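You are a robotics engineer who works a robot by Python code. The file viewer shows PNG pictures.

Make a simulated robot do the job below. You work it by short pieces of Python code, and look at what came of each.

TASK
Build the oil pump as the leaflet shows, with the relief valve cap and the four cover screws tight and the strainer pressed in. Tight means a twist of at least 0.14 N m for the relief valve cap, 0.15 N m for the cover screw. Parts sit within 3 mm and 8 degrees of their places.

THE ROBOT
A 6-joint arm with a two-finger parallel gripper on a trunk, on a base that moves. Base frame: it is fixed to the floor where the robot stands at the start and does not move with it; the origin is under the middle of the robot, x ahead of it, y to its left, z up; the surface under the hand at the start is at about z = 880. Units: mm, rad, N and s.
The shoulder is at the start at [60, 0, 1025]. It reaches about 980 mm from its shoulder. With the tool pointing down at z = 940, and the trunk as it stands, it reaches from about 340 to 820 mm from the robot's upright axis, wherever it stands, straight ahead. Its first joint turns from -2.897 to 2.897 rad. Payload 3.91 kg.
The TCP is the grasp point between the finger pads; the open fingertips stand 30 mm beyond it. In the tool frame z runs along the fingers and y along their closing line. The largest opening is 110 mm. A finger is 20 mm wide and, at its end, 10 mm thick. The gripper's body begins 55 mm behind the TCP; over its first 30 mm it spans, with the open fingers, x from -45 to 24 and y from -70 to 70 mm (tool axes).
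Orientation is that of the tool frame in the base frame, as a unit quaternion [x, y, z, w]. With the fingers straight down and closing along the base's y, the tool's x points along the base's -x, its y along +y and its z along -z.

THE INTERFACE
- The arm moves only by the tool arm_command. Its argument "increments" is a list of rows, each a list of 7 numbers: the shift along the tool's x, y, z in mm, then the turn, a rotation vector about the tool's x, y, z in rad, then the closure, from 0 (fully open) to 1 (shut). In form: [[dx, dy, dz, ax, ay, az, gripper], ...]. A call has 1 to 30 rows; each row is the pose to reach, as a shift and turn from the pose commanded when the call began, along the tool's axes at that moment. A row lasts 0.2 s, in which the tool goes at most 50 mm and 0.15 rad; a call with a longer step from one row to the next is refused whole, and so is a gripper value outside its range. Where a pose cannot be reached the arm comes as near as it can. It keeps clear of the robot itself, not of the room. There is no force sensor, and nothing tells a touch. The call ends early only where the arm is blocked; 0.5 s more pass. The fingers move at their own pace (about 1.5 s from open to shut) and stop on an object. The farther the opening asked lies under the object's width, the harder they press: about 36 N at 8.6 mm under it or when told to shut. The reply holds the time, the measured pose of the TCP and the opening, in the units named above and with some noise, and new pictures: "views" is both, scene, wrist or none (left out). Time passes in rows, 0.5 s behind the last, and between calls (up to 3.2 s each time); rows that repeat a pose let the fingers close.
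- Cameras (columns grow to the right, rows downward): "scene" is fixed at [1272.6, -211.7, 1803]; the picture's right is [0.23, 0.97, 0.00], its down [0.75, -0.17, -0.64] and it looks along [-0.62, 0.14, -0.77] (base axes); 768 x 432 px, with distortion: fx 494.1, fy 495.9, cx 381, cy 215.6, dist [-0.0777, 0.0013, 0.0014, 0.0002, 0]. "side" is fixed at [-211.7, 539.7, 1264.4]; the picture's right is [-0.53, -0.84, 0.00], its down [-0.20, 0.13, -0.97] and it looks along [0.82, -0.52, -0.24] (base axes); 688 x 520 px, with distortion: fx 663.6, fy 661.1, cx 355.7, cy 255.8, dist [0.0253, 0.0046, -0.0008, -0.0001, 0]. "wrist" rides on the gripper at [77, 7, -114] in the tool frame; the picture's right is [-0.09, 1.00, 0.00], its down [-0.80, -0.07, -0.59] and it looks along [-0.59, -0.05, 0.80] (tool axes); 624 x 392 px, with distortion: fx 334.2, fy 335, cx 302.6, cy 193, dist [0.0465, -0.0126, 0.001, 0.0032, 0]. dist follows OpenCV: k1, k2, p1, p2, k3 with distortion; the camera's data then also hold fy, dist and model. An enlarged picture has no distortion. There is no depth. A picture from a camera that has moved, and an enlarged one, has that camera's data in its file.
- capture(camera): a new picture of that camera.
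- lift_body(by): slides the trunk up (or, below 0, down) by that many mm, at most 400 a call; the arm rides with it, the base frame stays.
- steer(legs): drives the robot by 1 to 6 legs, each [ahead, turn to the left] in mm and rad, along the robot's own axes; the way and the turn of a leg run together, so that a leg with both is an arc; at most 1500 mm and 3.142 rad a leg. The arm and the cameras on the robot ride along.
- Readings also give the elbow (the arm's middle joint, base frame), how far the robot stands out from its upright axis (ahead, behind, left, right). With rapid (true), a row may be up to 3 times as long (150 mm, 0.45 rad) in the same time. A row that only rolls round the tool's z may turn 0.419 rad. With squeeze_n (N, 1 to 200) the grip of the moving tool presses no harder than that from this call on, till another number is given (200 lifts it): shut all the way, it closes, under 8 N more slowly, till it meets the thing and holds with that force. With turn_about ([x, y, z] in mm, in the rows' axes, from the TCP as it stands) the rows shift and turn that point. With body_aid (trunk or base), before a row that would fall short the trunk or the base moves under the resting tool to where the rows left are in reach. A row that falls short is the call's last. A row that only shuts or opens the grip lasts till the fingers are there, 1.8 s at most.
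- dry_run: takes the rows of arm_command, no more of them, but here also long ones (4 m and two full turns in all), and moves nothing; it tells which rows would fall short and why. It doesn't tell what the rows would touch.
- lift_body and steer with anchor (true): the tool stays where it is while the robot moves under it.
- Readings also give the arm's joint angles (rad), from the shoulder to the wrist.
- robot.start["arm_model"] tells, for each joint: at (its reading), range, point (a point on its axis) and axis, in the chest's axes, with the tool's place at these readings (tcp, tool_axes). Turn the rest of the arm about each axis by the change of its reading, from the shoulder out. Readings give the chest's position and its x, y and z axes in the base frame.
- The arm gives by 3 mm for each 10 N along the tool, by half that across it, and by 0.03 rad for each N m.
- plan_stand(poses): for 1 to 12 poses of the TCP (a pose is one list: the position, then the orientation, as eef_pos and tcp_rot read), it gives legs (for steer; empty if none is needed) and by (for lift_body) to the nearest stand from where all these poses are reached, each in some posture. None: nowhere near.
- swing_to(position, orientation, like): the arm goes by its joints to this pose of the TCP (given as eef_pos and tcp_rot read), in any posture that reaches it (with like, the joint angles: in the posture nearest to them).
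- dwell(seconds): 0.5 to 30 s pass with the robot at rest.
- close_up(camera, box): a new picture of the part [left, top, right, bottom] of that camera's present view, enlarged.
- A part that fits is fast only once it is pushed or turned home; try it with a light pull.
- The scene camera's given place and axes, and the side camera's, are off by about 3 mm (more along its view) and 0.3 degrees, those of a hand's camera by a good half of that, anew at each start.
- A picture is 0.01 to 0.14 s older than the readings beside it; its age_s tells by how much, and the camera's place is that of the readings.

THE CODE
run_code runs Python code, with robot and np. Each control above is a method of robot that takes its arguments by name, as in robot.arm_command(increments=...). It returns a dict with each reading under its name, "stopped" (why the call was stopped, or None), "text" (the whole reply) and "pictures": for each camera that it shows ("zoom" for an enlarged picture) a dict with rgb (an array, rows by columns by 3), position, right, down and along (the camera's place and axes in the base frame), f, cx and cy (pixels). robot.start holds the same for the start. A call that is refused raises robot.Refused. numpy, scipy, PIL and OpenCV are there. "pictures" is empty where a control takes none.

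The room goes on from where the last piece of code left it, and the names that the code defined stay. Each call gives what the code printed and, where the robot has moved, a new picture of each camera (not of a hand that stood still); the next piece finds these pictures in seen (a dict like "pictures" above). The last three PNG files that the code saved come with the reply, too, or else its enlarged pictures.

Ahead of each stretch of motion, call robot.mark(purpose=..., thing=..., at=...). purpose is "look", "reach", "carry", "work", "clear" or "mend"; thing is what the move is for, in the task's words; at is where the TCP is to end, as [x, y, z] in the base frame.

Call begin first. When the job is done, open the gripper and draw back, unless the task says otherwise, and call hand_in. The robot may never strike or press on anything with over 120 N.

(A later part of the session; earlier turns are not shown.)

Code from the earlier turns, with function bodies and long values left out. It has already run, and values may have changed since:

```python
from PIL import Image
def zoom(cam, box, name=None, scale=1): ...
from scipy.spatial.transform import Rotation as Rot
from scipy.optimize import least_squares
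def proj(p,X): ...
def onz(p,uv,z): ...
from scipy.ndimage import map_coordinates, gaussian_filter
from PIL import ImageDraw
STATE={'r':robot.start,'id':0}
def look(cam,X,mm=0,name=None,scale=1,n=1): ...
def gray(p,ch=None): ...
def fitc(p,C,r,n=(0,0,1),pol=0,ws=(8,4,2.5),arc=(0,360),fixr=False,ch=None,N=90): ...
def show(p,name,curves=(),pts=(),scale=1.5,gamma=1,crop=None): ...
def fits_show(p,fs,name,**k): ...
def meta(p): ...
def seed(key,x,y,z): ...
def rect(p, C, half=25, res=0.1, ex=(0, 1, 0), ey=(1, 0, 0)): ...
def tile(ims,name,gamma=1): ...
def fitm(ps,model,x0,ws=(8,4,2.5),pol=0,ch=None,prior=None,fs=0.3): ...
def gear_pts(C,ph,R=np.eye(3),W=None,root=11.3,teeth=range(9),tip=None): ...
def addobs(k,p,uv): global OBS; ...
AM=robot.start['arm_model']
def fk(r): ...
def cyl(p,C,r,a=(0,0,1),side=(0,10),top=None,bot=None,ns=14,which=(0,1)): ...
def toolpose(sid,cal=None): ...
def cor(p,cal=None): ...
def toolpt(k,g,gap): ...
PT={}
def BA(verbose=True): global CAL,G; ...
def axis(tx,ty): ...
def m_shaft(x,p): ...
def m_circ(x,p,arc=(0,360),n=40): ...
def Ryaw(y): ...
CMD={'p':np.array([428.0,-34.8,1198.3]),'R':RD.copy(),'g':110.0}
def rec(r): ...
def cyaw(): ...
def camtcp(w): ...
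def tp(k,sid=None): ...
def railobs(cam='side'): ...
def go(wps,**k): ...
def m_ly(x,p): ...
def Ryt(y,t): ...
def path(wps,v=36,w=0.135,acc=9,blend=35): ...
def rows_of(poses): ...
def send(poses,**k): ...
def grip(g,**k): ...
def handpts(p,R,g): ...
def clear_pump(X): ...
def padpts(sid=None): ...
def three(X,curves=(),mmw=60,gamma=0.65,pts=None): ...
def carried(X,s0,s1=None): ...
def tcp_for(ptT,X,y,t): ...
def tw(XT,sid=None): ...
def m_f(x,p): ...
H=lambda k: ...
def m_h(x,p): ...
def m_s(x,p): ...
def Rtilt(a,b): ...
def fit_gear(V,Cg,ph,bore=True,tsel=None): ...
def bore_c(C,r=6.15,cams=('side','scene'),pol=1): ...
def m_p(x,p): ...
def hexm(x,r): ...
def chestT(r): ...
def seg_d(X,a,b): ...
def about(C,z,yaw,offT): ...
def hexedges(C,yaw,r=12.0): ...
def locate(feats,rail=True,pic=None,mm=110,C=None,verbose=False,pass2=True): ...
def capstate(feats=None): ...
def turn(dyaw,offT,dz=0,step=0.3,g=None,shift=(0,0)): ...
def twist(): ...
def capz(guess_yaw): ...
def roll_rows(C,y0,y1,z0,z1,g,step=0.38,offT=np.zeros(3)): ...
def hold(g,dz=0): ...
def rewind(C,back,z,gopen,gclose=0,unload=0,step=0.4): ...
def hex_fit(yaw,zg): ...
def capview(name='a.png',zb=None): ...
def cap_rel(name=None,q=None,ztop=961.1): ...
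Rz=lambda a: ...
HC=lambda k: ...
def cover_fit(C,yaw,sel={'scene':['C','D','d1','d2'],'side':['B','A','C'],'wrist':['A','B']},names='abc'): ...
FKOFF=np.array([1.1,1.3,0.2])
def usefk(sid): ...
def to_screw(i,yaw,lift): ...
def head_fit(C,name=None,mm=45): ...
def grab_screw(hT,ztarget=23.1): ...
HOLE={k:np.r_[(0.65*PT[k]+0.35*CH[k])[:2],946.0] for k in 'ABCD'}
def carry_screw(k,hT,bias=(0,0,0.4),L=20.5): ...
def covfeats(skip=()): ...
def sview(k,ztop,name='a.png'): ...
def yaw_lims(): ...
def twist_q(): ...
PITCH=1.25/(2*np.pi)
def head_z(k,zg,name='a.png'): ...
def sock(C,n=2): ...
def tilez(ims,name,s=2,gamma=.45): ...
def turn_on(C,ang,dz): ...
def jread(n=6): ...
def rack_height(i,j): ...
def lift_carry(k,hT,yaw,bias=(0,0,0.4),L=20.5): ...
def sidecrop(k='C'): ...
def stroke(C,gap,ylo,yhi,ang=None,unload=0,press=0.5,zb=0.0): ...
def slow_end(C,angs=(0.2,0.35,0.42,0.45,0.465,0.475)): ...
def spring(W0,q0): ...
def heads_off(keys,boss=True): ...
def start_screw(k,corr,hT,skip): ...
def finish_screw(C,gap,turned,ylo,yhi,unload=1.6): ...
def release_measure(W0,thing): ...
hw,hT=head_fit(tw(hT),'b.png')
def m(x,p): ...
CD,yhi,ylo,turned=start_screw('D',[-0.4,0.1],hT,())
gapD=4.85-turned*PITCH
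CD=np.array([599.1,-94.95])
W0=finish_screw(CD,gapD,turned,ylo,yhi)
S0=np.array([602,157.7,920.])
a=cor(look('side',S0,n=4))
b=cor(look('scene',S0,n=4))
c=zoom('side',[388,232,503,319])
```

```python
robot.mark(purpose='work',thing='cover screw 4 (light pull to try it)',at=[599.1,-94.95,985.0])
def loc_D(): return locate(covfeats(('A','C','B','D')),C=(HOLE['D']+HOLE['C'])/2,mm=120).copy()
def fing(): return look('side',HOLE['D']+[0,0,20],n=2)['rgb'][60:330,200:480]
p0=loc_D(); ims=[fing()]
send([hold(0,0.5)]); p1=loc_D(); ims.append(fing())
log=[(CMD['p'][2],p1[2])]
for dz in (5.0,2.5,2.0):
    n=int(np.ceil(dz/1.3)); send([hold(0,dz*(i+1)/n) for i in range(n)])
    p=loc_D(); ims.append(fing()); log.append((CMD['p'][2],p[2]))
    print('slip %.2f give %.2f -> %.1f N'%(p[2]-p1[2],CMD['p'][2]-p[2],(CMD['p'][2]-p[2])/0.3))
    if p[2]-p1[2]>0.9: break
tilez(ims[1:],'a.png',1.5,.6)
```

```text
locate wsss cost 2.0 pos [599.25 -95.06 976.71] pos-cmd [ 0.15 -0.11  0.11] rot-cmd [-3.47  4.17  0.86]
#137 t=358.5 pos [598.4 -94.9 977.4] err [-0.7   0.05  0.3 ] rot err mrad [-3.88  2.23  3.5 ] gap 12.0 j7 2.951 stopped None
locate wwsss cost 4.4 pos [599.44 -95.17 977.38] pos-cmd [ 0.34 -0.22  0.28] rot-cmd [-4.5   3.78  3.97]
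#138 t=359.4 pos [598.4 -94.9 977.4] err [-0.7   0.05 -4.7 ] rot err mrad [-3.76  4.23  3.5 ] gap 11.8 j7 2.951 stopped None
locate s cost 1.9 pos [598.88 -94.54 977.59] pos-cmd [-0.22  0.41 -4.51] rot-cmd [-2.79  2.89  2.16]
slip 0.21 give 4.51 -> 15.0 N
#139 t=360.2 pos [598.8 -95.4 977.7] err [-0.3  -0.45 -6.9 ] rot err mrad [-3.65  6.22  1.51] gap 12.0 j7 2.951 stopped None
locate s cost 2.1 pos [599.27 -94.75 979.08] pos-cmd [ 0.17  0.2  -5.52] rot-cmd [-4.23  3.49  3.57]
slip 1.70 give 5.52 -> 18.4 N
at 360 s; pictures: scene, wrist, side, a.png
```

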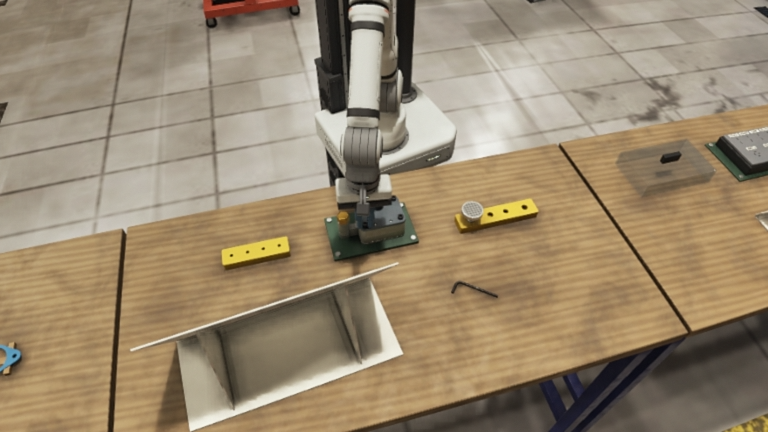

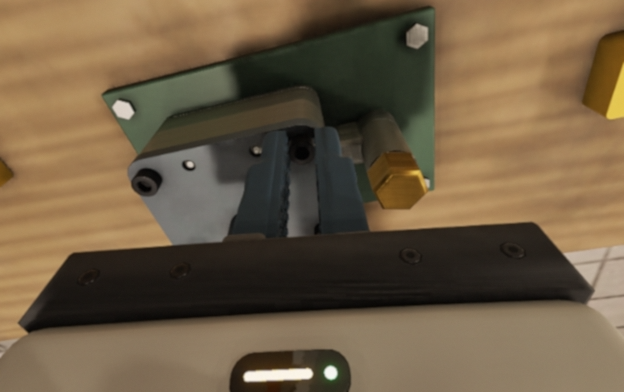

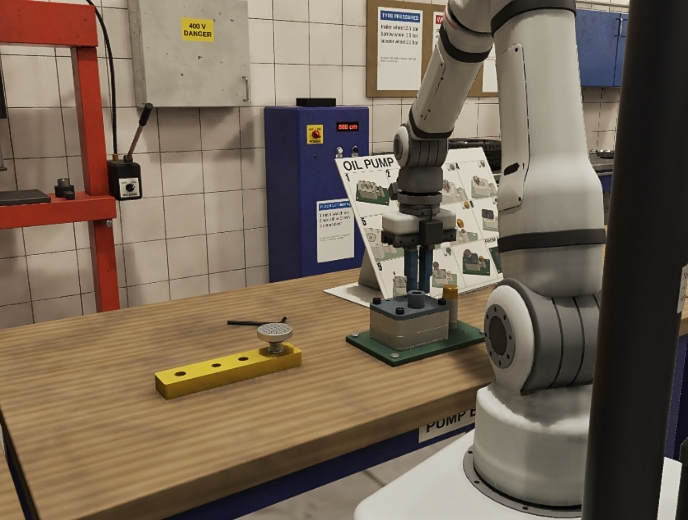

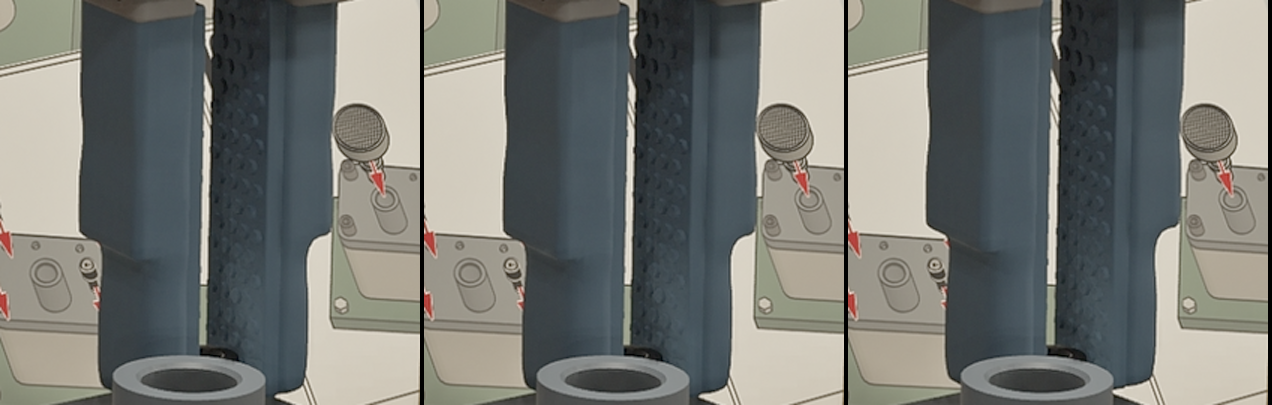

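```python
K0=np.array([774.45,111.25,883.])
ka=cor(look('scene',K0,n=6)); kb=cor(look('side',K0,n=6))
show(ka,'a.png',gamma=.7,scale=4,crop=(880,580,2180,1140)); show(kb,'b.png',gamma=.7,scale=3,crop=(450,580,1650,860))
am=robot.start['arm_model']; print(am)
```

```text
{'at': [0.0946, -0.09809, 0.0, 1.83364, -0.00017, 1.40604, -0.09442], 'range': [[-2.86234, 2.86234], [-1.46608, 2.05949], [0.0, 0.0], [0.03491, 2.56563], [-2.86234, 2.86234], [-2.00713, 2.00713], [-3.00197, 3.00197]], 'point': [[60.0, 0.0, -159.8], [60.0, 0.0, 0.2], [48.2, 1.1, 119.6], [58.4, 0.1, 401.9], [180.8, -11.5, 419.8], [427.9, -35.0, 378.6], [427.9, -35.0, 308.6]], 'axis': [[0.0, 0.0, -1.0], [0.0945, 0.9955, 0.0], [0.0, 0.0, 0.0], [0.0945, 0.9955, 0.0], [0.9821, -0.0932, -0.1639], [0.0945, 0.9955, -0.0001], [0.0001, -0.0001, -1.0]], 'slides': [False, False, False, False, False, False, False], 'tcp': [427.9, -35.0, 173.6], 'tool_axes': [[-1.0, 0.0002, -0.0001], [0.0002, 1.0, -0.0001], [0.0001, -0.0001, -1.0]]}
at 360 s; pictures: a.png, b.png
```

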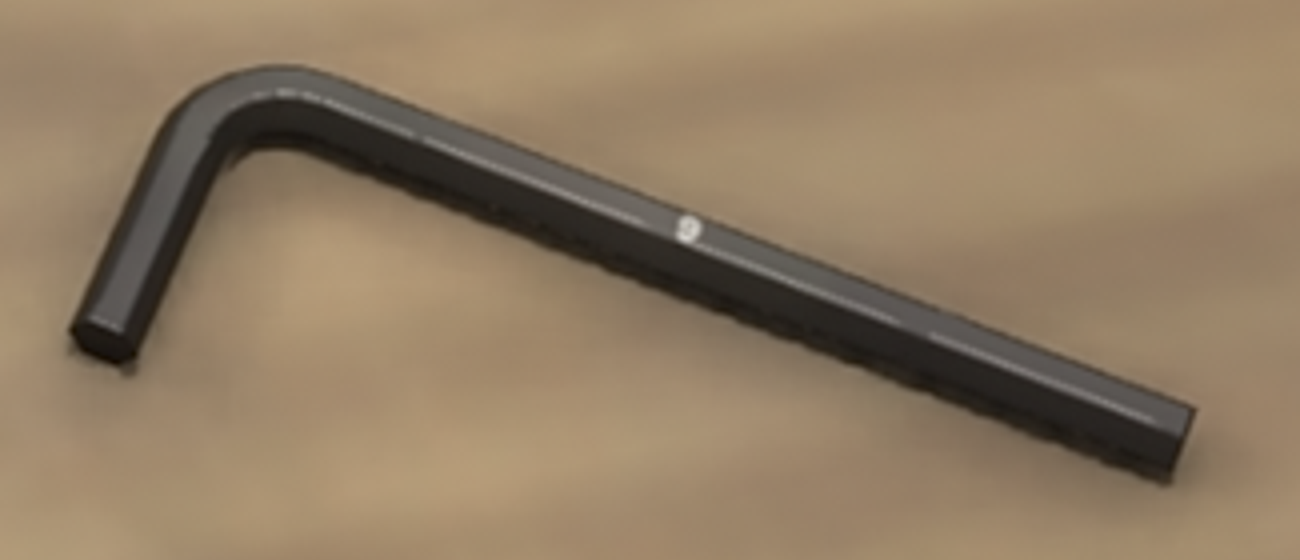

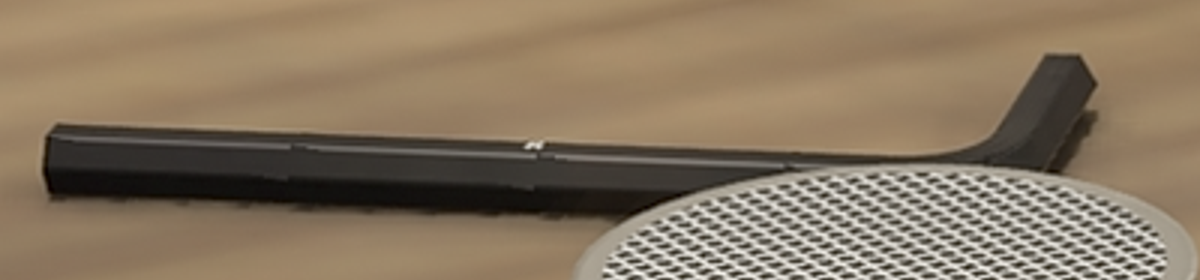

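```python
pa=lambda x,y:((x+880+0.5)/4-0.5,(y+580+0.5)/4-0.5)
pb=lambda x,y:((x+450+0.5)/3-0.5,(y+580+0.5)/3-0.5)
# top face corners
for nm,uv in dict(s1=(88,316),s2=(124,330),l1=(1195,408),l2=(1185,430),m1=(330,77),m2=(325,98)).items(): print(nm,onz(ka,pa(*uv),886))
print('short end centre',onz(ka,pa(105,340),883))
print('side: long end top',onz(kb,pb(52,128),886),'short end top',onz(kb,pb(1063,55),886))
def key_frame(x):
    u=np.array([np.cos(x[2]),np.sin(x[2]),0]); v=np.array([np.sin(x[2]),-np.cos(x[2]),0]); return np.r_[x[:2],883.],u,v
def hexpts(C,a,b,r=3.464): return np.array([C+r*(np.cos(t)*a+np.sin(t)*b) for t in np.radians(np.arange(0,361,60))])
def key_curves(E,u,v,Ll,Ls,rb=9):
    n=np.cross(u,v); cs=[hexpts(E+u*Ll,v,n),hexpts(E+v*Ls,u,n)]
    for t in np.radians(np.arange(0,360,60)):
        a,b=3.464*np.cos(t),3.464*np.sin(t); O=E+rb*(u+v)
        arc=[O-(rb-a)*(np.cos(s)*v+np.sin(s)*u)+b*n for s in np.linspace(0,np.pi/2,8)]
        cs.append(np.array([E+u*Ll+a*v+b*n]+arc+[E+v*Ls+a*u+b*n]))
    return cs
A1=(onz(ka,pa(1195,408),886)+onz(ka,pa(1185,430),886))/2; A0=(onz(ka,pa(330,77),886)+onz(ka,pa(325,98),886))/2; B1=(onz(ka,pa(88,316),886)+onz(ka,pa(124,330),886))/2
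u=(A1-A0)/np.linalg.norm(A1-A0); E=A0+u*((B1-A0)@u); Ll=(A1-E)@u; Ls=np.linalg.norm(B1-E); E[2]=883
KX=np.r_[E[:2],np.arctan2(u[1],u[0])]; print('E',E,'ang',np.degrees(KX[2]),'Ll',Ll,'Ls',Ls)
cs=key_curves(*key_frame(KX),Ll,Ls)
show(ka,'a.png',cs,gamma=.7,scale=4,crop=(880,580,2180,1140)); show(kb,'b.png',cs,gamma=.7,scale=3,crop=(450,580,1650,860))
```

```text
s1 [771.2   57.29 886.  ]
s2 [773.33  60.   886.  ]
l1 [802.84 151.11 886.  ]
l2 [804.77 149.39 886.  ]
m1 [752.13  86.85 886.  ]
m2 [754.17  85.67 886.  ]
short end centre [772.3   58.88 883.  ]
side: long end top [805.19 149.69 886.  ] short end top [772.81  58.36 886.  ]
E [747.07  78.59 883.  ] ang 51.63456777359105 Ll 91.40151227576807 Ls 32.127915269550556
at 360 s; pictures: a.png, b.png
```

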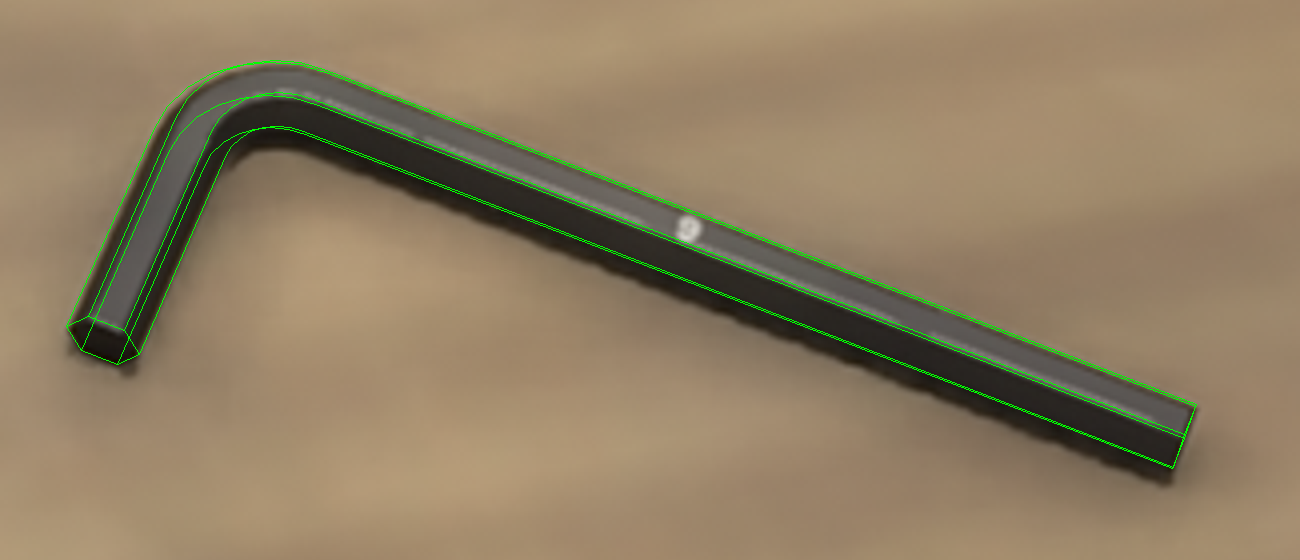

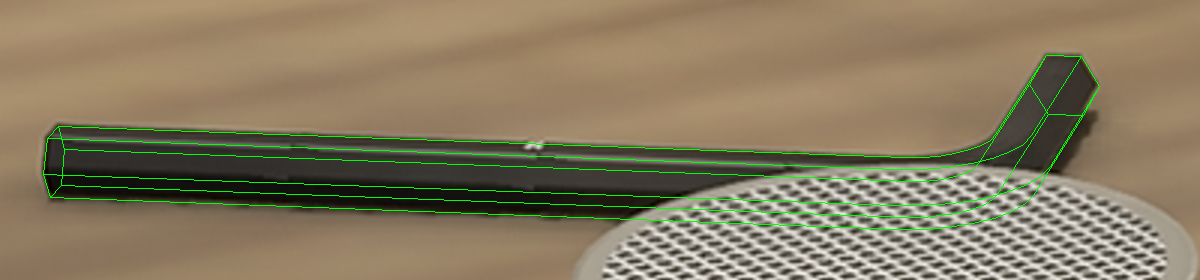

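```python
from scipy.ndimage import map_coordinates
def phase(k,cam='wrist',C=None,n=3,ret=False):
    C=np.r_[PT[k][:2],954.0] if C is None else np.array(C,float); q=cor(look(cam,C,16,n=n))
    m=lambda x,p: cyl(p,[x[0],x[1],954.0],6.45,side=(1,7),top=(0.3,6.25),bot=(8,6.45))
    x,rms,e=fitm([q],m,C[:2],pol=0,ws=(14,6,3,2) if cam=='wrist' else (3,2)); C=np.r_[x,953.75]
    g=np.log(gaussian_filter(gray(q,None),0.7)+8); th=np.radians(np.arange(0,360,2)); z=0
    for r in (3.2,3.3,3.4):
        uv=proj(q,C+r*np.stack([np.cos(th),np.sin(th),0*th],1)); I=map_coordinates(g,[uv[:,1],uv[:,0]],order=1); z+=(-(I-I.mean())*np.exp(6j*th)).sum()
    ph=(np.degrees(np.angle(z))/6)%60; a=np.array([np.cos(np.radians(ph)),np.sin(np.radians(ph)),0])
    uv=proj(q,C); s=4 if cam=='wrist' else 10; h=int(190)
    im=show(q,None,[hexpts(C+[0,0,.2],a,np.cross([0,0,1],a),3.65)],gamma=.45,scale=s/1.5,crop=tuple(int(v) for v in np.r_[uv*s/1.5-h,uv*s/1.5+h]))
    print(k,cam,'centre off',C[:2]-PT[k][:2],'corner at %.1f deg'%ph,'strength %.1f'%abs(z)); return ph,np.array(im)
o=[phase('C'),phase('D')]+[phase(k,'scene',n=6) for k in 'CB']
tile([i[1] for i in o],'a.png')
LO=np.array(AM['range'])[:,0]; HI=np.array(AM['range'])[:,1]; FREE=[0,1,3,4,5,6]
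def ik(p,R,q0):
    r=dict(STATE['r'])
    def f(x):
        q=np.zeros(7); q[FREE]=x; r['joint angles']=q; T=fk(r)
        return np.r_[T[:3,3]+FKOFF-p,200*Rot.from_matrix(T[:3,:3]@R.T).as_rotvec()]
    o=least_squares(f,np.array(q0)[FREE]); q=np.zeros(7); q[FREE]=o.x; return q,np.linalg.norm(o.fun)
def Rlevel(az):
    z=np.array([np.cos(az),np.sin(az),0]); x=np.array([0,0,1.]); return np.stack([x,np.cross(z,x),z],1)
KE,KU,KV=key_frame(KX)
qk,e=ik(KE+22*KU+[0,0,27.5],Ryaw(KX[2]),[0,0.3,0,2,0,.8,-0.9]); print('pick',qk,e)
for k in 'CB':
    for az in (240,255,270,285,300,315,330):
        R=Rlevel(np.radians(az)); p=np.r_[PT[k][:2],950+69.4]-27*R[:,2]
        q,e=ik(p,R,[-0.2,0.1,0,2.2,1.3,1.5,-0.9]); print(k,az,q,round(e,2),'margin %.2f'%np.min(np.minimum(q-LO,HI-q)[FREE]))
```

```text
C wrist centre off [-0.55  0.57] corner at 10.3 deg strength 18.3
D wrist centre off [-0.6   0.46] corner at 11.0 deg strength 14.1
C scene centre off [-0.09 -0.02] corner at 33.0 deg strength 13.3
B scene centre off [-0.17  0.07] corner at 43.7 deg strength 23.6
pick [ 0.13  0.56  0.    1.77 -0.    0.81 -0.77] 3.350276364541035e-13
C 240 [-0.07  0.69  0.    1.89 -0.81  1.98 -0.4 ] 0.0 margin 0.02
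C 255 [-0.15  0.62  0.    2.04 -0.96  1.86 -0.39] 0.0 margin 0.14
C 270 [-0.22  0.55  0.    2.2  -1.12  1.75 -0.35] 0.0 margin 0.26
C 285 [-0.28  0.48  0.    2.37 -1.31  1.65 -0.28] 0.0 margin 0.20
C 300 [-0.31  0.42  0.    2.54 -1.53  1.58 -0.18] 0.0 margin 0.03
C 315 [-0.29  0.37  0.    2.71 -1.82  1.55 -0.07] 0.0 margin -0.14
C 330 [ 2.98 -0.52  0.    3.82  0.95  1.48 -0.12] 0.0 margin -1.25
B 240 [-0.1   0.6   0.    2.07 -0.75  1.92 -0.31] 0.0 margin 0.08
B 255 [-0.2   0.55  0.    2.21 -0.89  1.82 -0.3 ] 0.0 margin 0.18
B 270 [-0.29  0.49  0.    2.35 -1.05  1.73 -0.26] 0.0 margin 0.21
B 285 [-0.37  0.43  0.    2.51 -1.22  1.64 -0.19] 0.0 margin 0.06
B 300 [-0.42  0.37  0.    2.67 -1.42  1.59 -0.09] 0.0 margin -0.11
B 315 [-0.43  0.34  0.    2.84 -1.67  1.58  0.04] 0.0 margin -0.27
B 330 [-0.33  0.34  0.    3.    4.26  1.66  0.18] 0.0 margin -1.40
at 360 s; pictures: a.png
```

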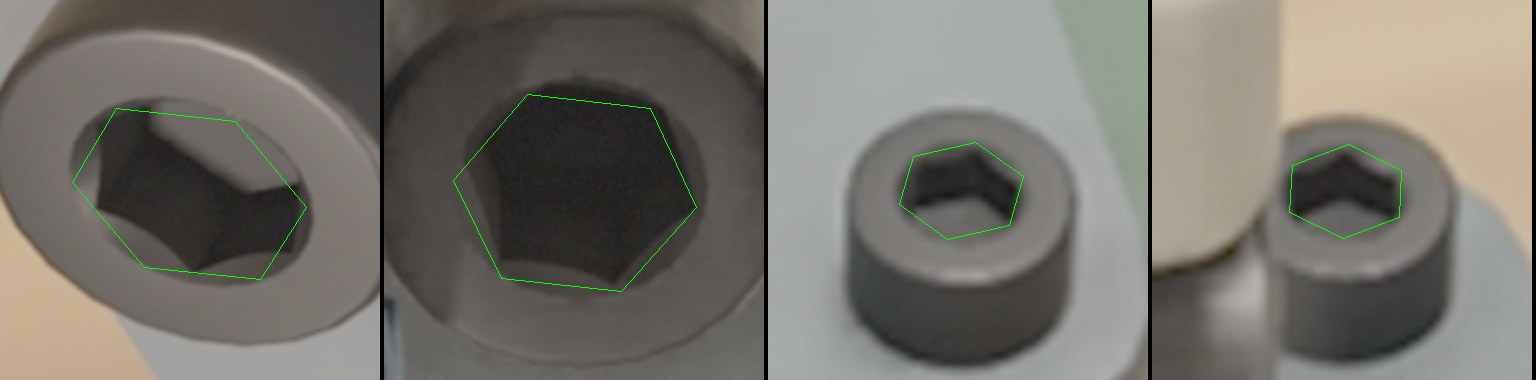

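```python
def topview(k,cam='wrist',n=3,z=953.9,h=7.5,N=450,C=None,gamma=.45,ph=None,q=None):
    C=np.r_[PT[k][:2],954.0] if C is None else np.array(C,float); q=cor(look(cam,C,16,n=n)) if q is None else q
    m=lambda x,p: cyl(p,[x[0],x[1],954.0],6.45,side=(1,7),top=(0.3,6.25),bot=(8,6.45))
    x,rms,e=fitm([q],m,C[:2],pol=0,ws=(14,6,3,2) if cam=='wrist' else (3,2))
    s=np.linspace(-h,h,N); X,Y=np.meshgrid(x[0]+s,x[1]-s); uv=proj(q,np.stack([X.ravel(),Y.ravel(),np.full(X.size,z)],1))
    a=np.stack([map_coordinates(q['rgb'][...,c].astype(float),[uv[:,1],uv[:,0]],order=3).reshape(N,N) for c in range(3)],2)
    a=np.clip(a/np.percentile(a[N//4:-N//4,N//4:-N//4],99.5),0,1)**gamma*255; im=Image.fromarray(a.astype(np.uint8)); d=ImageDraw.Draw(im); c=(N-1)/2; sc=c/h
    for t in range(0,360,10):
        e_=np.array([np.cos(np.radians(t)),-np.sin(np.radians(t))]); d.line([tuple(c+e_*sc*4.0),tuple(c+e_*sc*(4.7 if t%60==0 else 4.25))],fill=(0,255,0))
    if ph is not None:
        d.line([(c+3.64*sc*np.cos(t),c-3.64*sc*np.sin(t)) for t in np.radians(ph+np.arange(0,361,60))],fill=(255,0,0))
    d.text((5,5),k+' '+cam,fill=(255,255,0)); return np.array(im)
tile([topview('C'),topview('D'),topview('C','scene',6),topview('B','scene',6)],'a.png')
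qC=cor(look('wrist',np.r_[PT['C'][:2],954.0],16,n=3))
```

```text
at 360 s; pictures: a.png
```

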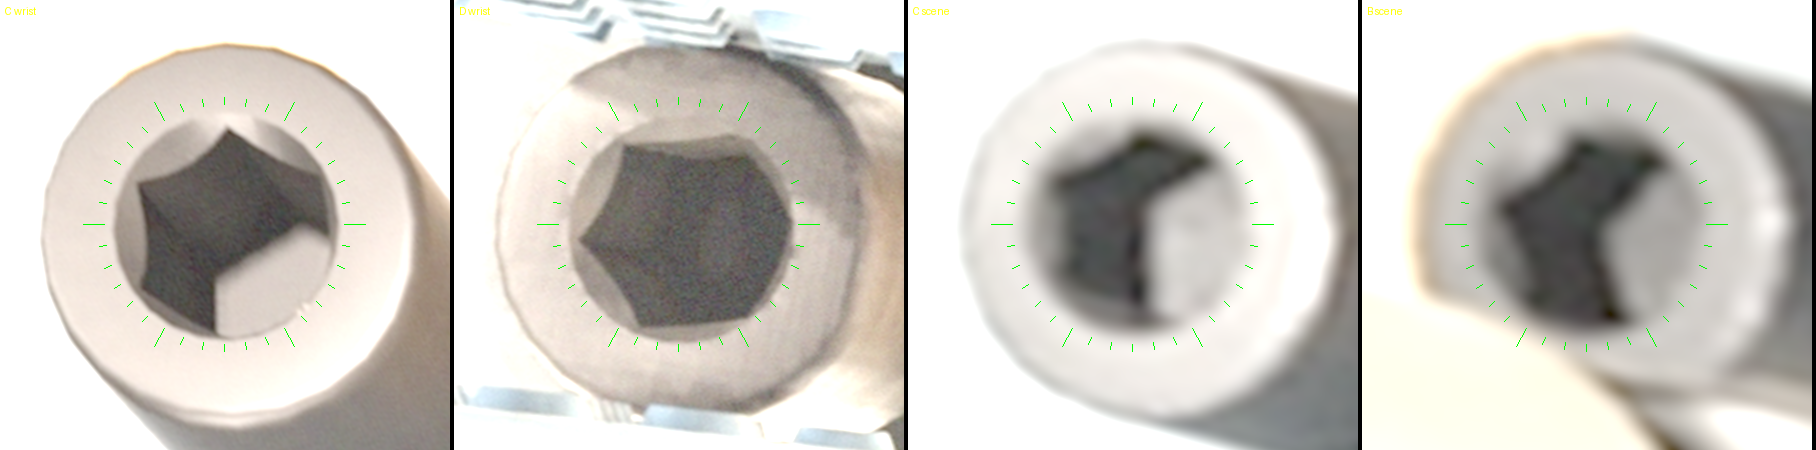

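```python
from scipy.spatial.transform import Slerp
def pathR(wps,v=36,w=0.135,acc=9,blend=35):
    """wps: (xyz, R, gap[, speed]); general orientations"""
    Q=[(CMD['p'],Rot.from_matrix(CMD['R']),CMD['g'],v)]+[(np.array(q[0],float),Rot.from_matrix(q[1]),q[2],q[3] if len(q)>3 else v) for q in wps]
    def mix(a,b,t): return (a[0]+(b[0]-a[0])*t,a[1]*Rot.from_rotvec((a[1].inv()*b[1]).as_rotvec()*t),a[2]+(b[2]-a[2])*t)
    L=lambda a,b:max(np.linalg.norm(a[0]-b[0]),(a[1].inv()*b[1]).magnitude()*v/w,1e-6)
    D=[Q[0][:3]]; sp=[Q[1][3]]; cur=Q[0]
    def line(a,b,s):
        for t in np.linspace(0,1,100)[1:]: D.append(mix(a,b,t)); sp.append(s)
    for i in range(1,len(Q)):
        if i==len(Q)-1: line(cur,Q[i],Q[i][3]); break
        l0,l1=L(Q[i-1],Q[i]),L(Q[i],Q[i+1]); b=min(blend,0.45*l0,0.45*l1)
        a=mix(Q[i],Q[i-1],b/l0); c=mix(Q[i],Q[i+1],b/l1); line(cur,a,Q[i][3])
        for t in np.linspace(0,1,40)[1:]: D.append(mix(mix(a,Q[i],t),mix(Q[i],c,t),t)); sp.append(Q[i][3] if t<0.5 else Q[i+1][3])
        cur=c
    ds=np.array([L(D[i],D[i+1]) for i in range(len(D)-1)]); sp=np.array(sp,float); sp[0]=min(sp[0],1); sp[-1]=min(sp[-1],1)
    for i in range(1,len(D)): sp[i]=min(sp[i],np.sqrt(sp[i-1]**2+2*acc*ds[i-1]))
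    for i in range(len(D)-2,-1,-1): sp[i]=min(sp[i],np.sqrt(sp[i+1]**2+2*acc*ds[i]))
    T=np.r_[0,np.cumsum(2*ds/(sp[1:]+sp[:-1]))]; n=max(1,int(np.ceil(T[-1]))); out=[]
    for f in np.interp(np.linspace(0,T[-1],n+1)[1:],T,np.arange(len(D))):
        i=min(int(f),len(D)-2); s=mix(D[i],D[i+1],f-i); R=s[1].as_matrix()
        out.append((s[0],R,round(s[2],3),float(np.arctan2(-R[0,1],R[1,1])),0.))
    return out
def joints_along(pp):
    q=np.array(STATE['r']['joint angles']); Q=[]
    for p in pp: q,e=ik(p[0],p[1],q); Q.append(q)
    Q=np.array(Q); print('rows',len(pp),'min margin',np.min(np.minimum(Q-LO,HI-Q)[:,FREE],0),'max step',np.abs(np.diff(Q,axis=0)).max(0)[FREE] if len(Q)>1 else ''); return Q
GK=KE+24*KU; GK[2]=914.0; YK=KX[2]
robot.mark(purpose='reach',thing='hex key',at=[float(GK[0]),float(GK[1]),910.6])
y0=CMD['yaw']
pp=[hold(22,-4.5)]; 
send(pp)
pp=path([(np.r_[CMD['p'][:2]+[1,1],1016],y0+0.04*(YK-y0),22,22),(np.r_[GK[:2]-[8,10],985],YK-0.25,22),(GK+[0,0,25],YK,22,20),(GK,YK,22,7)],w=0.145,blend=22)
Q=joints_along(pp)
send(pp)
locate([],rail=True)
three(KE+30*KU,key_curves(KE,KU,KV,91.4,32.1,11),mmw=70)
```

```text
#140 t=361.0 pos [599.6 -95.4 981.5] err [ 0.5  -0.45  1.4 ] rot err mrad [-6.34 -5.65  1.51] gap 21.6 j7 2.95 stopped None
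rows 37 min margin [2.3  1.5  0.39 2.86 1.05 0.08] max step [0.02 0.03 0.02 0.   0.04 0.13]
#141 t=367.3 pos [754.   87.7 977.6] err [-0.6  -0.52 -1.03] rot err mrad [-5.1   2.45  0.96] gap 21.6 j7 -0.553 stopped None
#142 t=369.2 pos [762.1  96.  913. ] err [ 0.13 -1.41 -1.  ] rot err mrad [-6.21  3.66 -3.41] gap 21.6 j7 -0.757 stopped None
locate  cost 0.0 pos [762.97  97.31 914.33] pos-cmd [ 0.99 -0.1   0.33] rot-cmd [-5.76  4.8  -5.09]
at 369 s; pictures: scene, wrist, side, a.png, b.png, c.png
```

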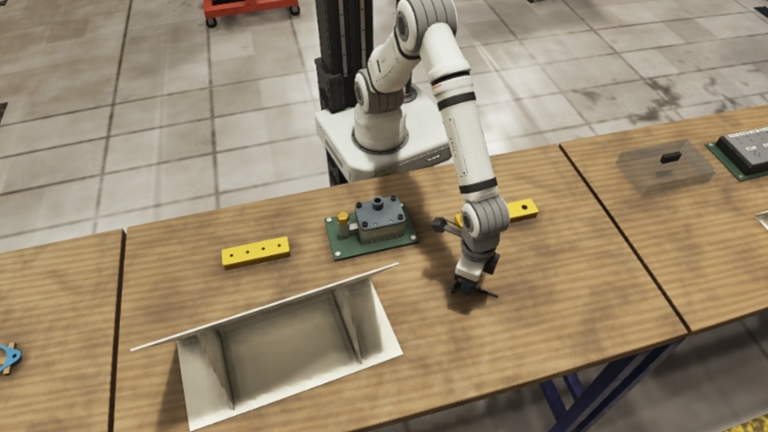

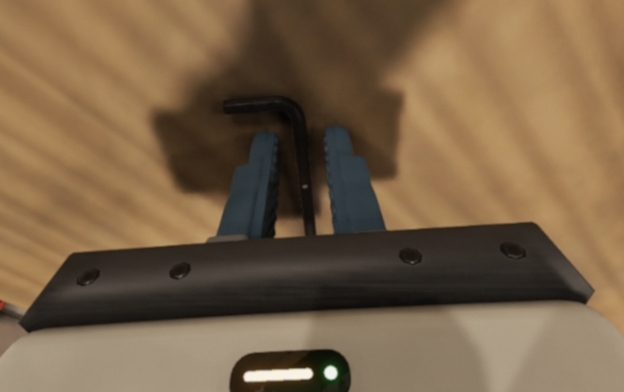

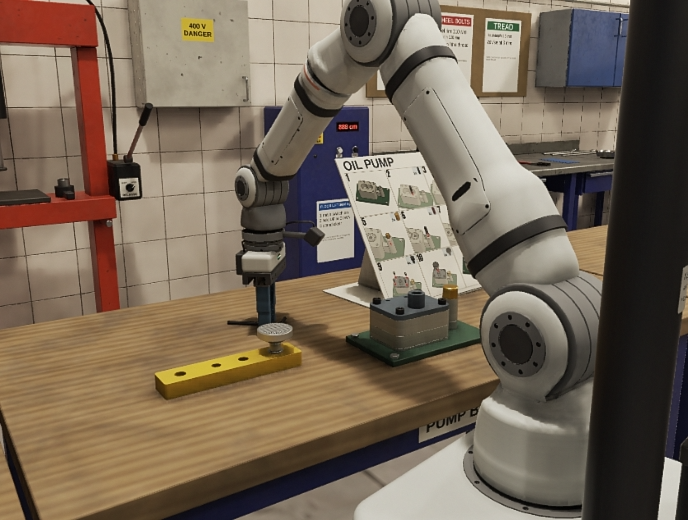

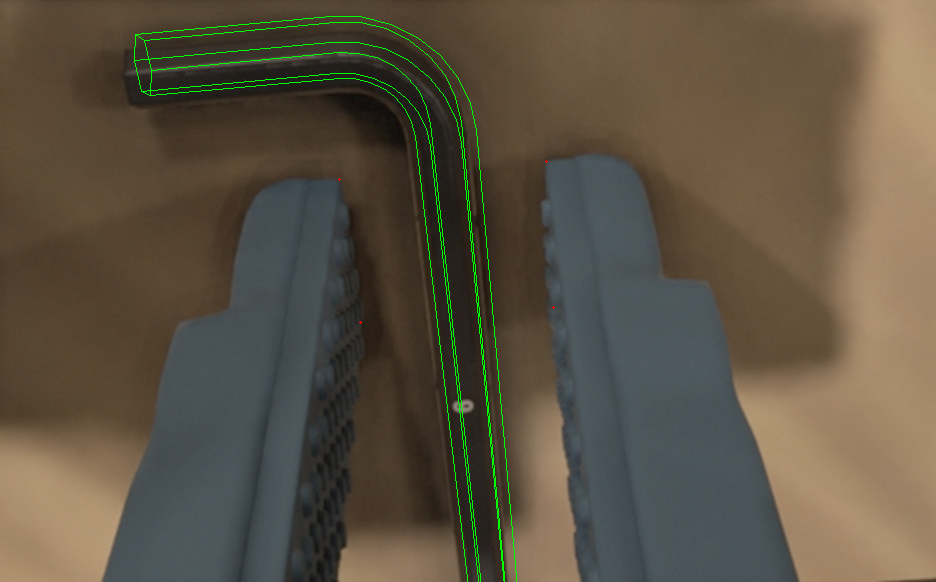

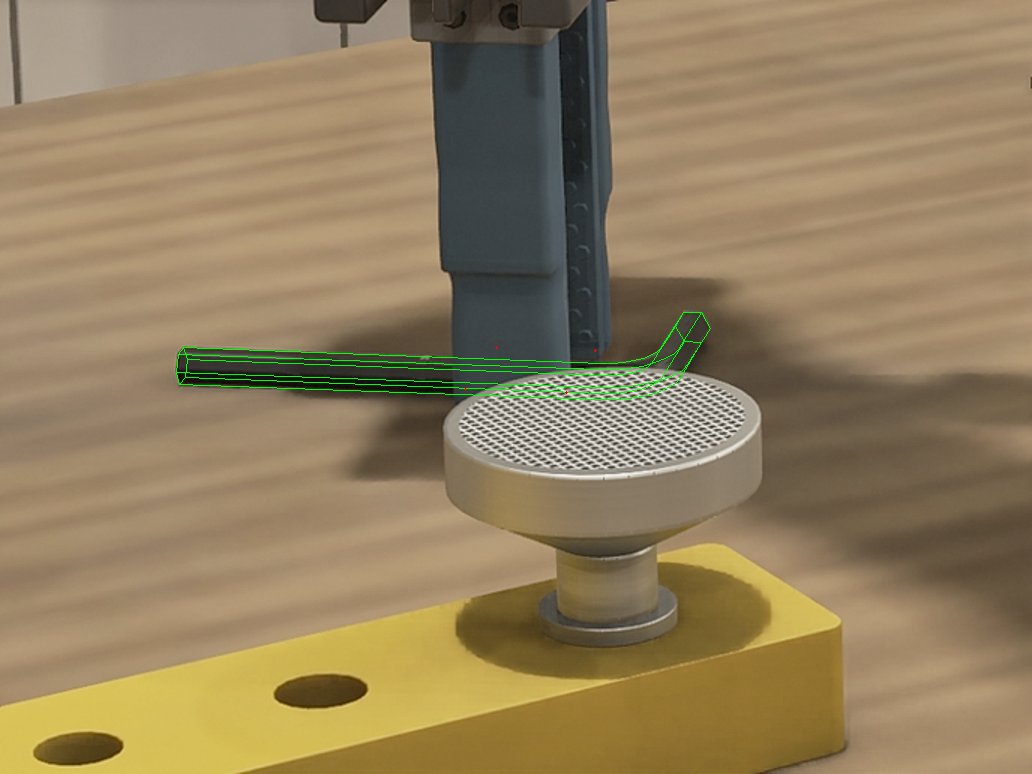

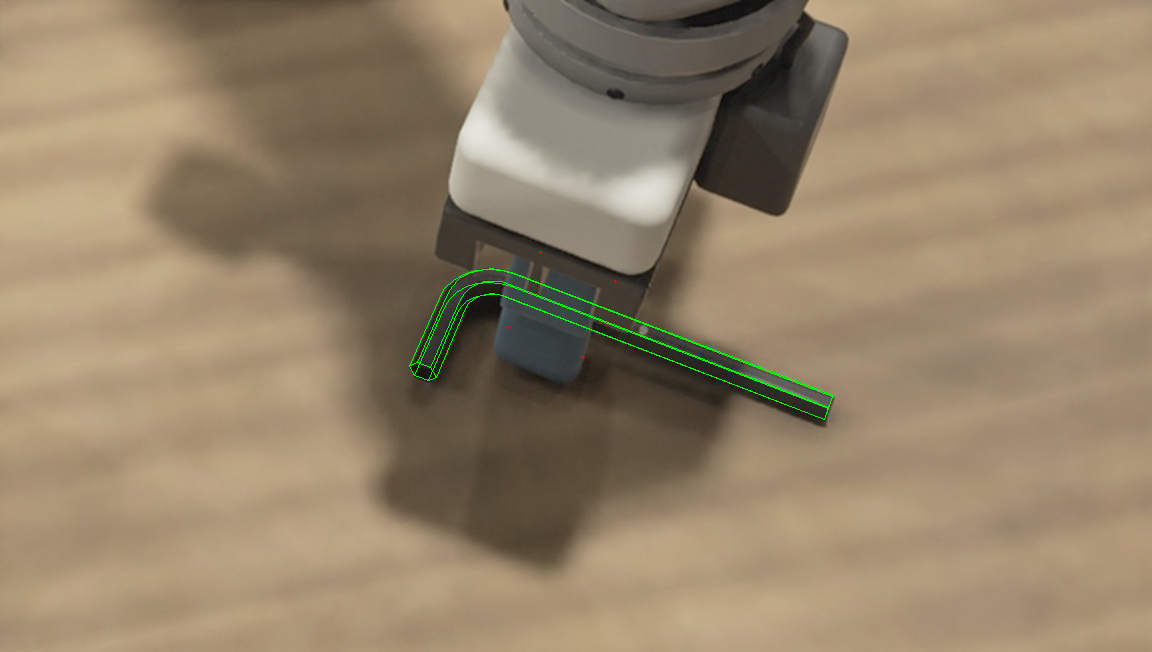

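```python
tile([topview(k,'scene',10,gamma=.8) for k in 'ABCD'],'c.png')
REF={c:look(c,np.r_[PT['B'][:2],960],0,n=6) for c in ('scene','side')}
p=CMD['p']+[0,0,-3.8]
send([(CMD['p']+[0,0,-2.3],CMD['R'],20,CMD['yaw'],0.),(p,CMD['R'],16,CMD['yaw'],0.),(p,CMD['R'],16,CMD['yaw'],0.),(p,CMD['R'],0,CMD['yaw'],0.)])
if STATE['r']['finger_gap']>8: grip(0)
cs=key_curves(KE,KU,KV,91.4,32.1,11)
q=cor(look('wrist',KE+25*KU,70,n=2)); show(q,'a.png',pts=proj(q,padpts()),gamma=.5)
q=cor(look('side',KE+30*KU,n=2)); show(q,'b.png',cs,pts=proj(q,padpts()),gamma=.6,scale=2,crop=(200,300,1100,650))
```

```text
#143 t=370.4 pos [761.2  97.9 910.6] err [-0.77  0.49  0.4 ] rot err mrad [-1.74  3.6   3.73] gap 5.9 j7 -0.77 stopped None
at 370 s; pictures: scene, wrist, side, c.png, a.png, b.png
```

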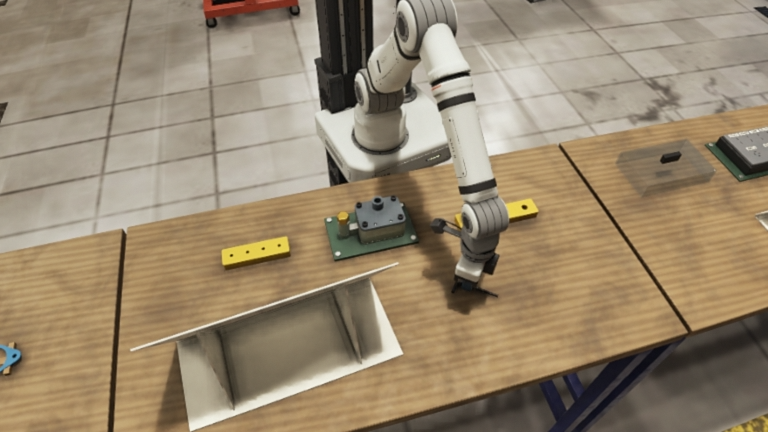

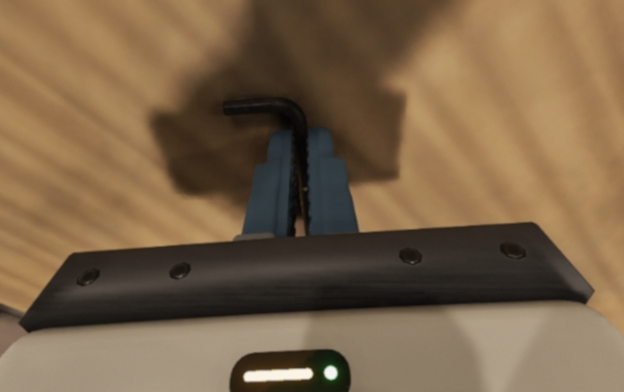

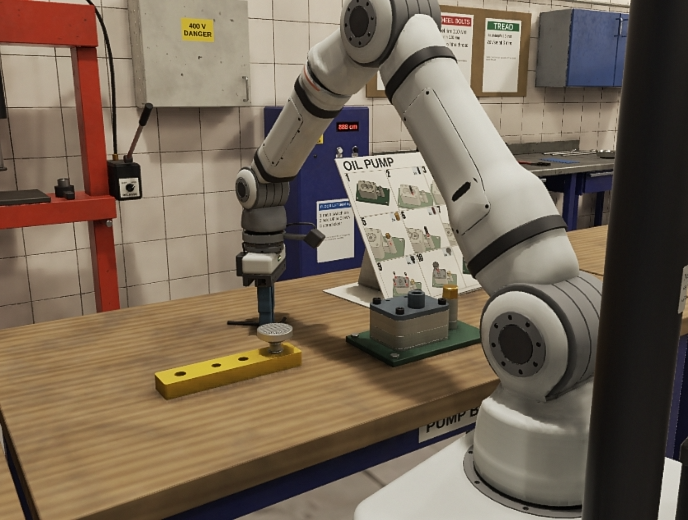

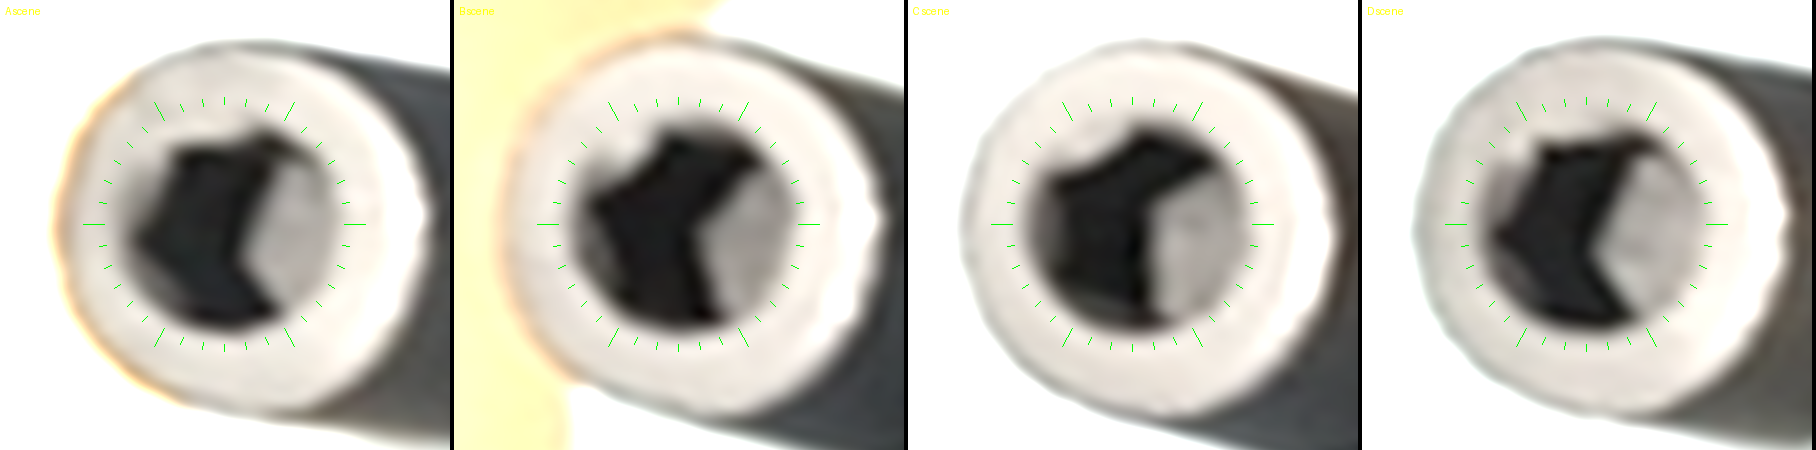

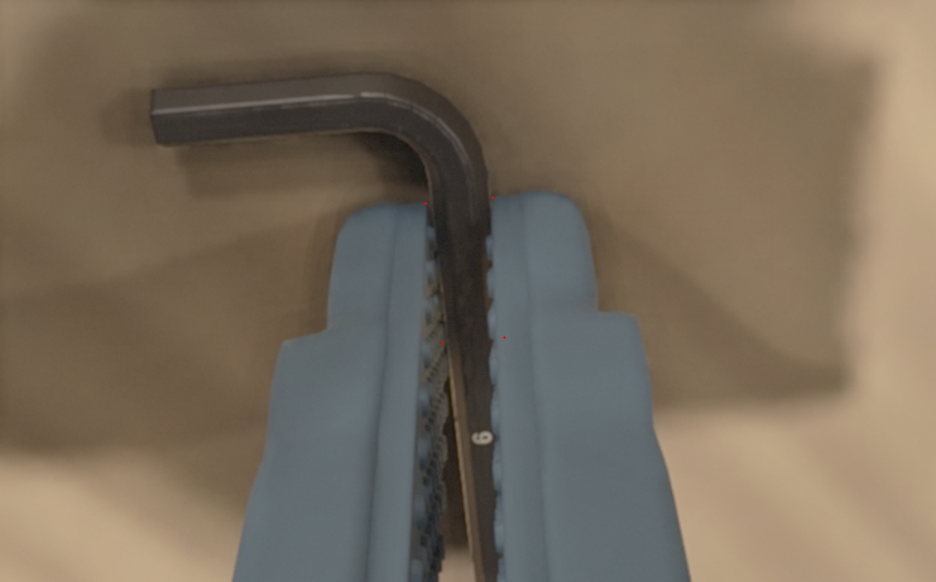

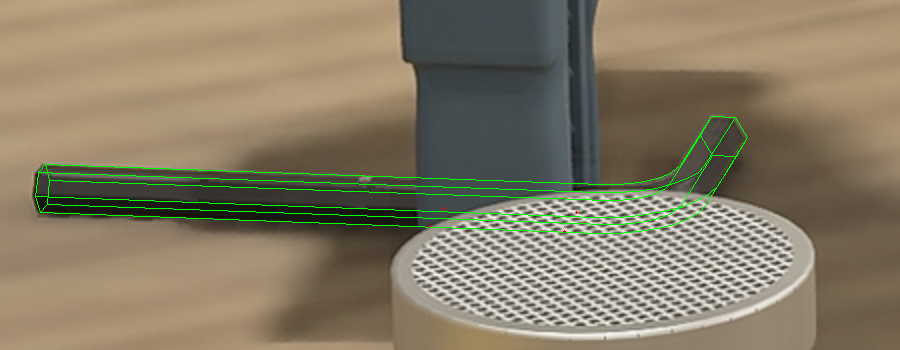

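```python
PICK=dict(p=CMD['p'].copy(),R=CMD['R'].copy())
ET=np.array([23.0,0,27.5]); TIP=ET-[91.4,0,0]
RB=Rlevel(np.radians(256)); tipB=np.r_[PT['B'][:2],957.0]
e=tipB-RB@TIP
robot.mark(purpose='carry',thing='hex key',at=[float(v) for v in e])
pp=pathR([(CMD['p']+[0,0,45],CMD['R'],0,12),(e+[4,4,26],RB,0,32),(e,RB,0,8)],blend=22)
Q=joints_along(pp)
for p in pp[::2]: print((p[0]+p[1]@TIP).round(0),'box',(p[0]+p[1]@[-45,0,-55]).round(0),'wrist',(p[0]+p[1]@[0,0,-205]).round(0))
print(robot.dry_run(increments=rows_of(pp))['text'][:300])
```

```text
rows 23 min margin [2.65 1.5  0.35 1.95 0.15 2.23] max step [0.03 0.02 0.06 0.09 0.08 0.05]
[804. 151. 888.] box [790. 133. 970.] wrist [ 762.   97. 1120.]
[804. 151. 911.] box [790. 133. 993.] wrist [ 762.   97. 1143.]
[794. 147. 927.] box [ 782.  133. 1011.] wrist [ 759.  106. 1164.]
[763. 131. 927.] box [ 758.  132. 1013.] wrist [ 749.  132. 1169.]
[725. 111. 929.] box [ 729.  129. 1013.] wrist [ 734.  160. 1166.]
[687.  88. 933.] box [ 697.  123. 1011.] wrist [ 716.  185. 1154.]
[649.  63. 941.] box [ 664.  114. 1009.] wrist [ 692.  204. 1134.]
[610.  37. 953.] box [ 630.  101. 1007.] wrist [ 664.  216. 1108.]
[573.  11. 968.] box [ 594.   85. 1006.] wrist [ 631.  219. 1078.]
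[548.  -7. 980.] box [ 568.   72. 1006.] wrist [ 605.  216. 1056.]
[540. -13. 969.] box [560.  67. 993.] wrist [ 597.  212. 1038.]
[538. -15. 957.] box [558.  65. 980.] wrist [ 595.  211. 1025.]
every row is in reach
at 370 s; pictures: scene, wrist, side
```

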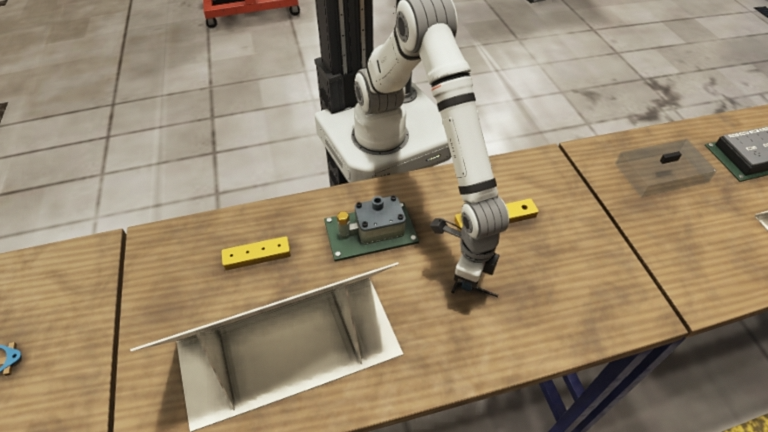

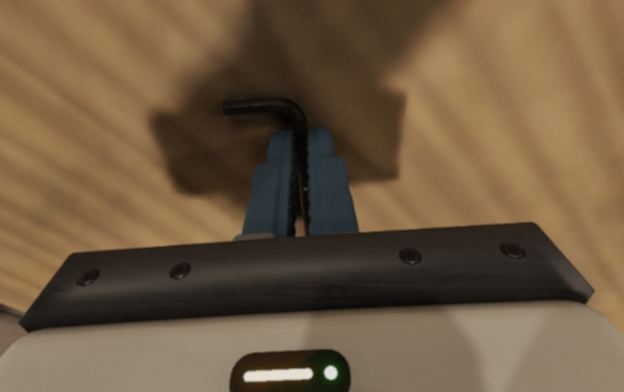

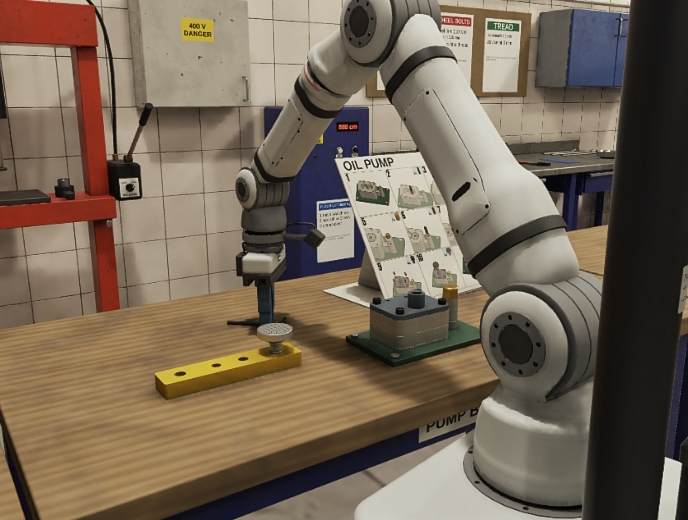

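```python
send(pp)
def keyW(ET,roll=0,pitch=0,sid=None):
    t,R=toolpose(STATE['id'] if sid is None else sid); return t+R@ET,-R[:,0],-R[:,1]
E_,u_,v_=keyW(ET); cs=key_curves(E_,u_,v_,91.4,32.1,11)
q=cor(look('wrist',E_+10*u_,70,n=2)); show(q,'a.png',cs,pts=proj(q,padpts()),gamma=.5)
q=cor(look('side',E_+55*u_,n=2)); show(q,'b.png',cs,pts=proj(q,padpts()),gamma=.6,scale=1.5)
q=cor(look('scene',E_+55*u_,n=2)); show(q,'c.png',cs,pts=proj(q,padpts()),gamma=.6,scale=1.5)
```

```text
#144 t=375.5 pos [ 543.9   10.9 1025.1] err [-1.2  -0.77 -0.3 ] rot err mrad [-0.87  1.11 -1.26] gap 5.9 j7 -0.312 stopped None
at 375 s; pictures: scene, wrist, side, a.png, b.png, c.png
```

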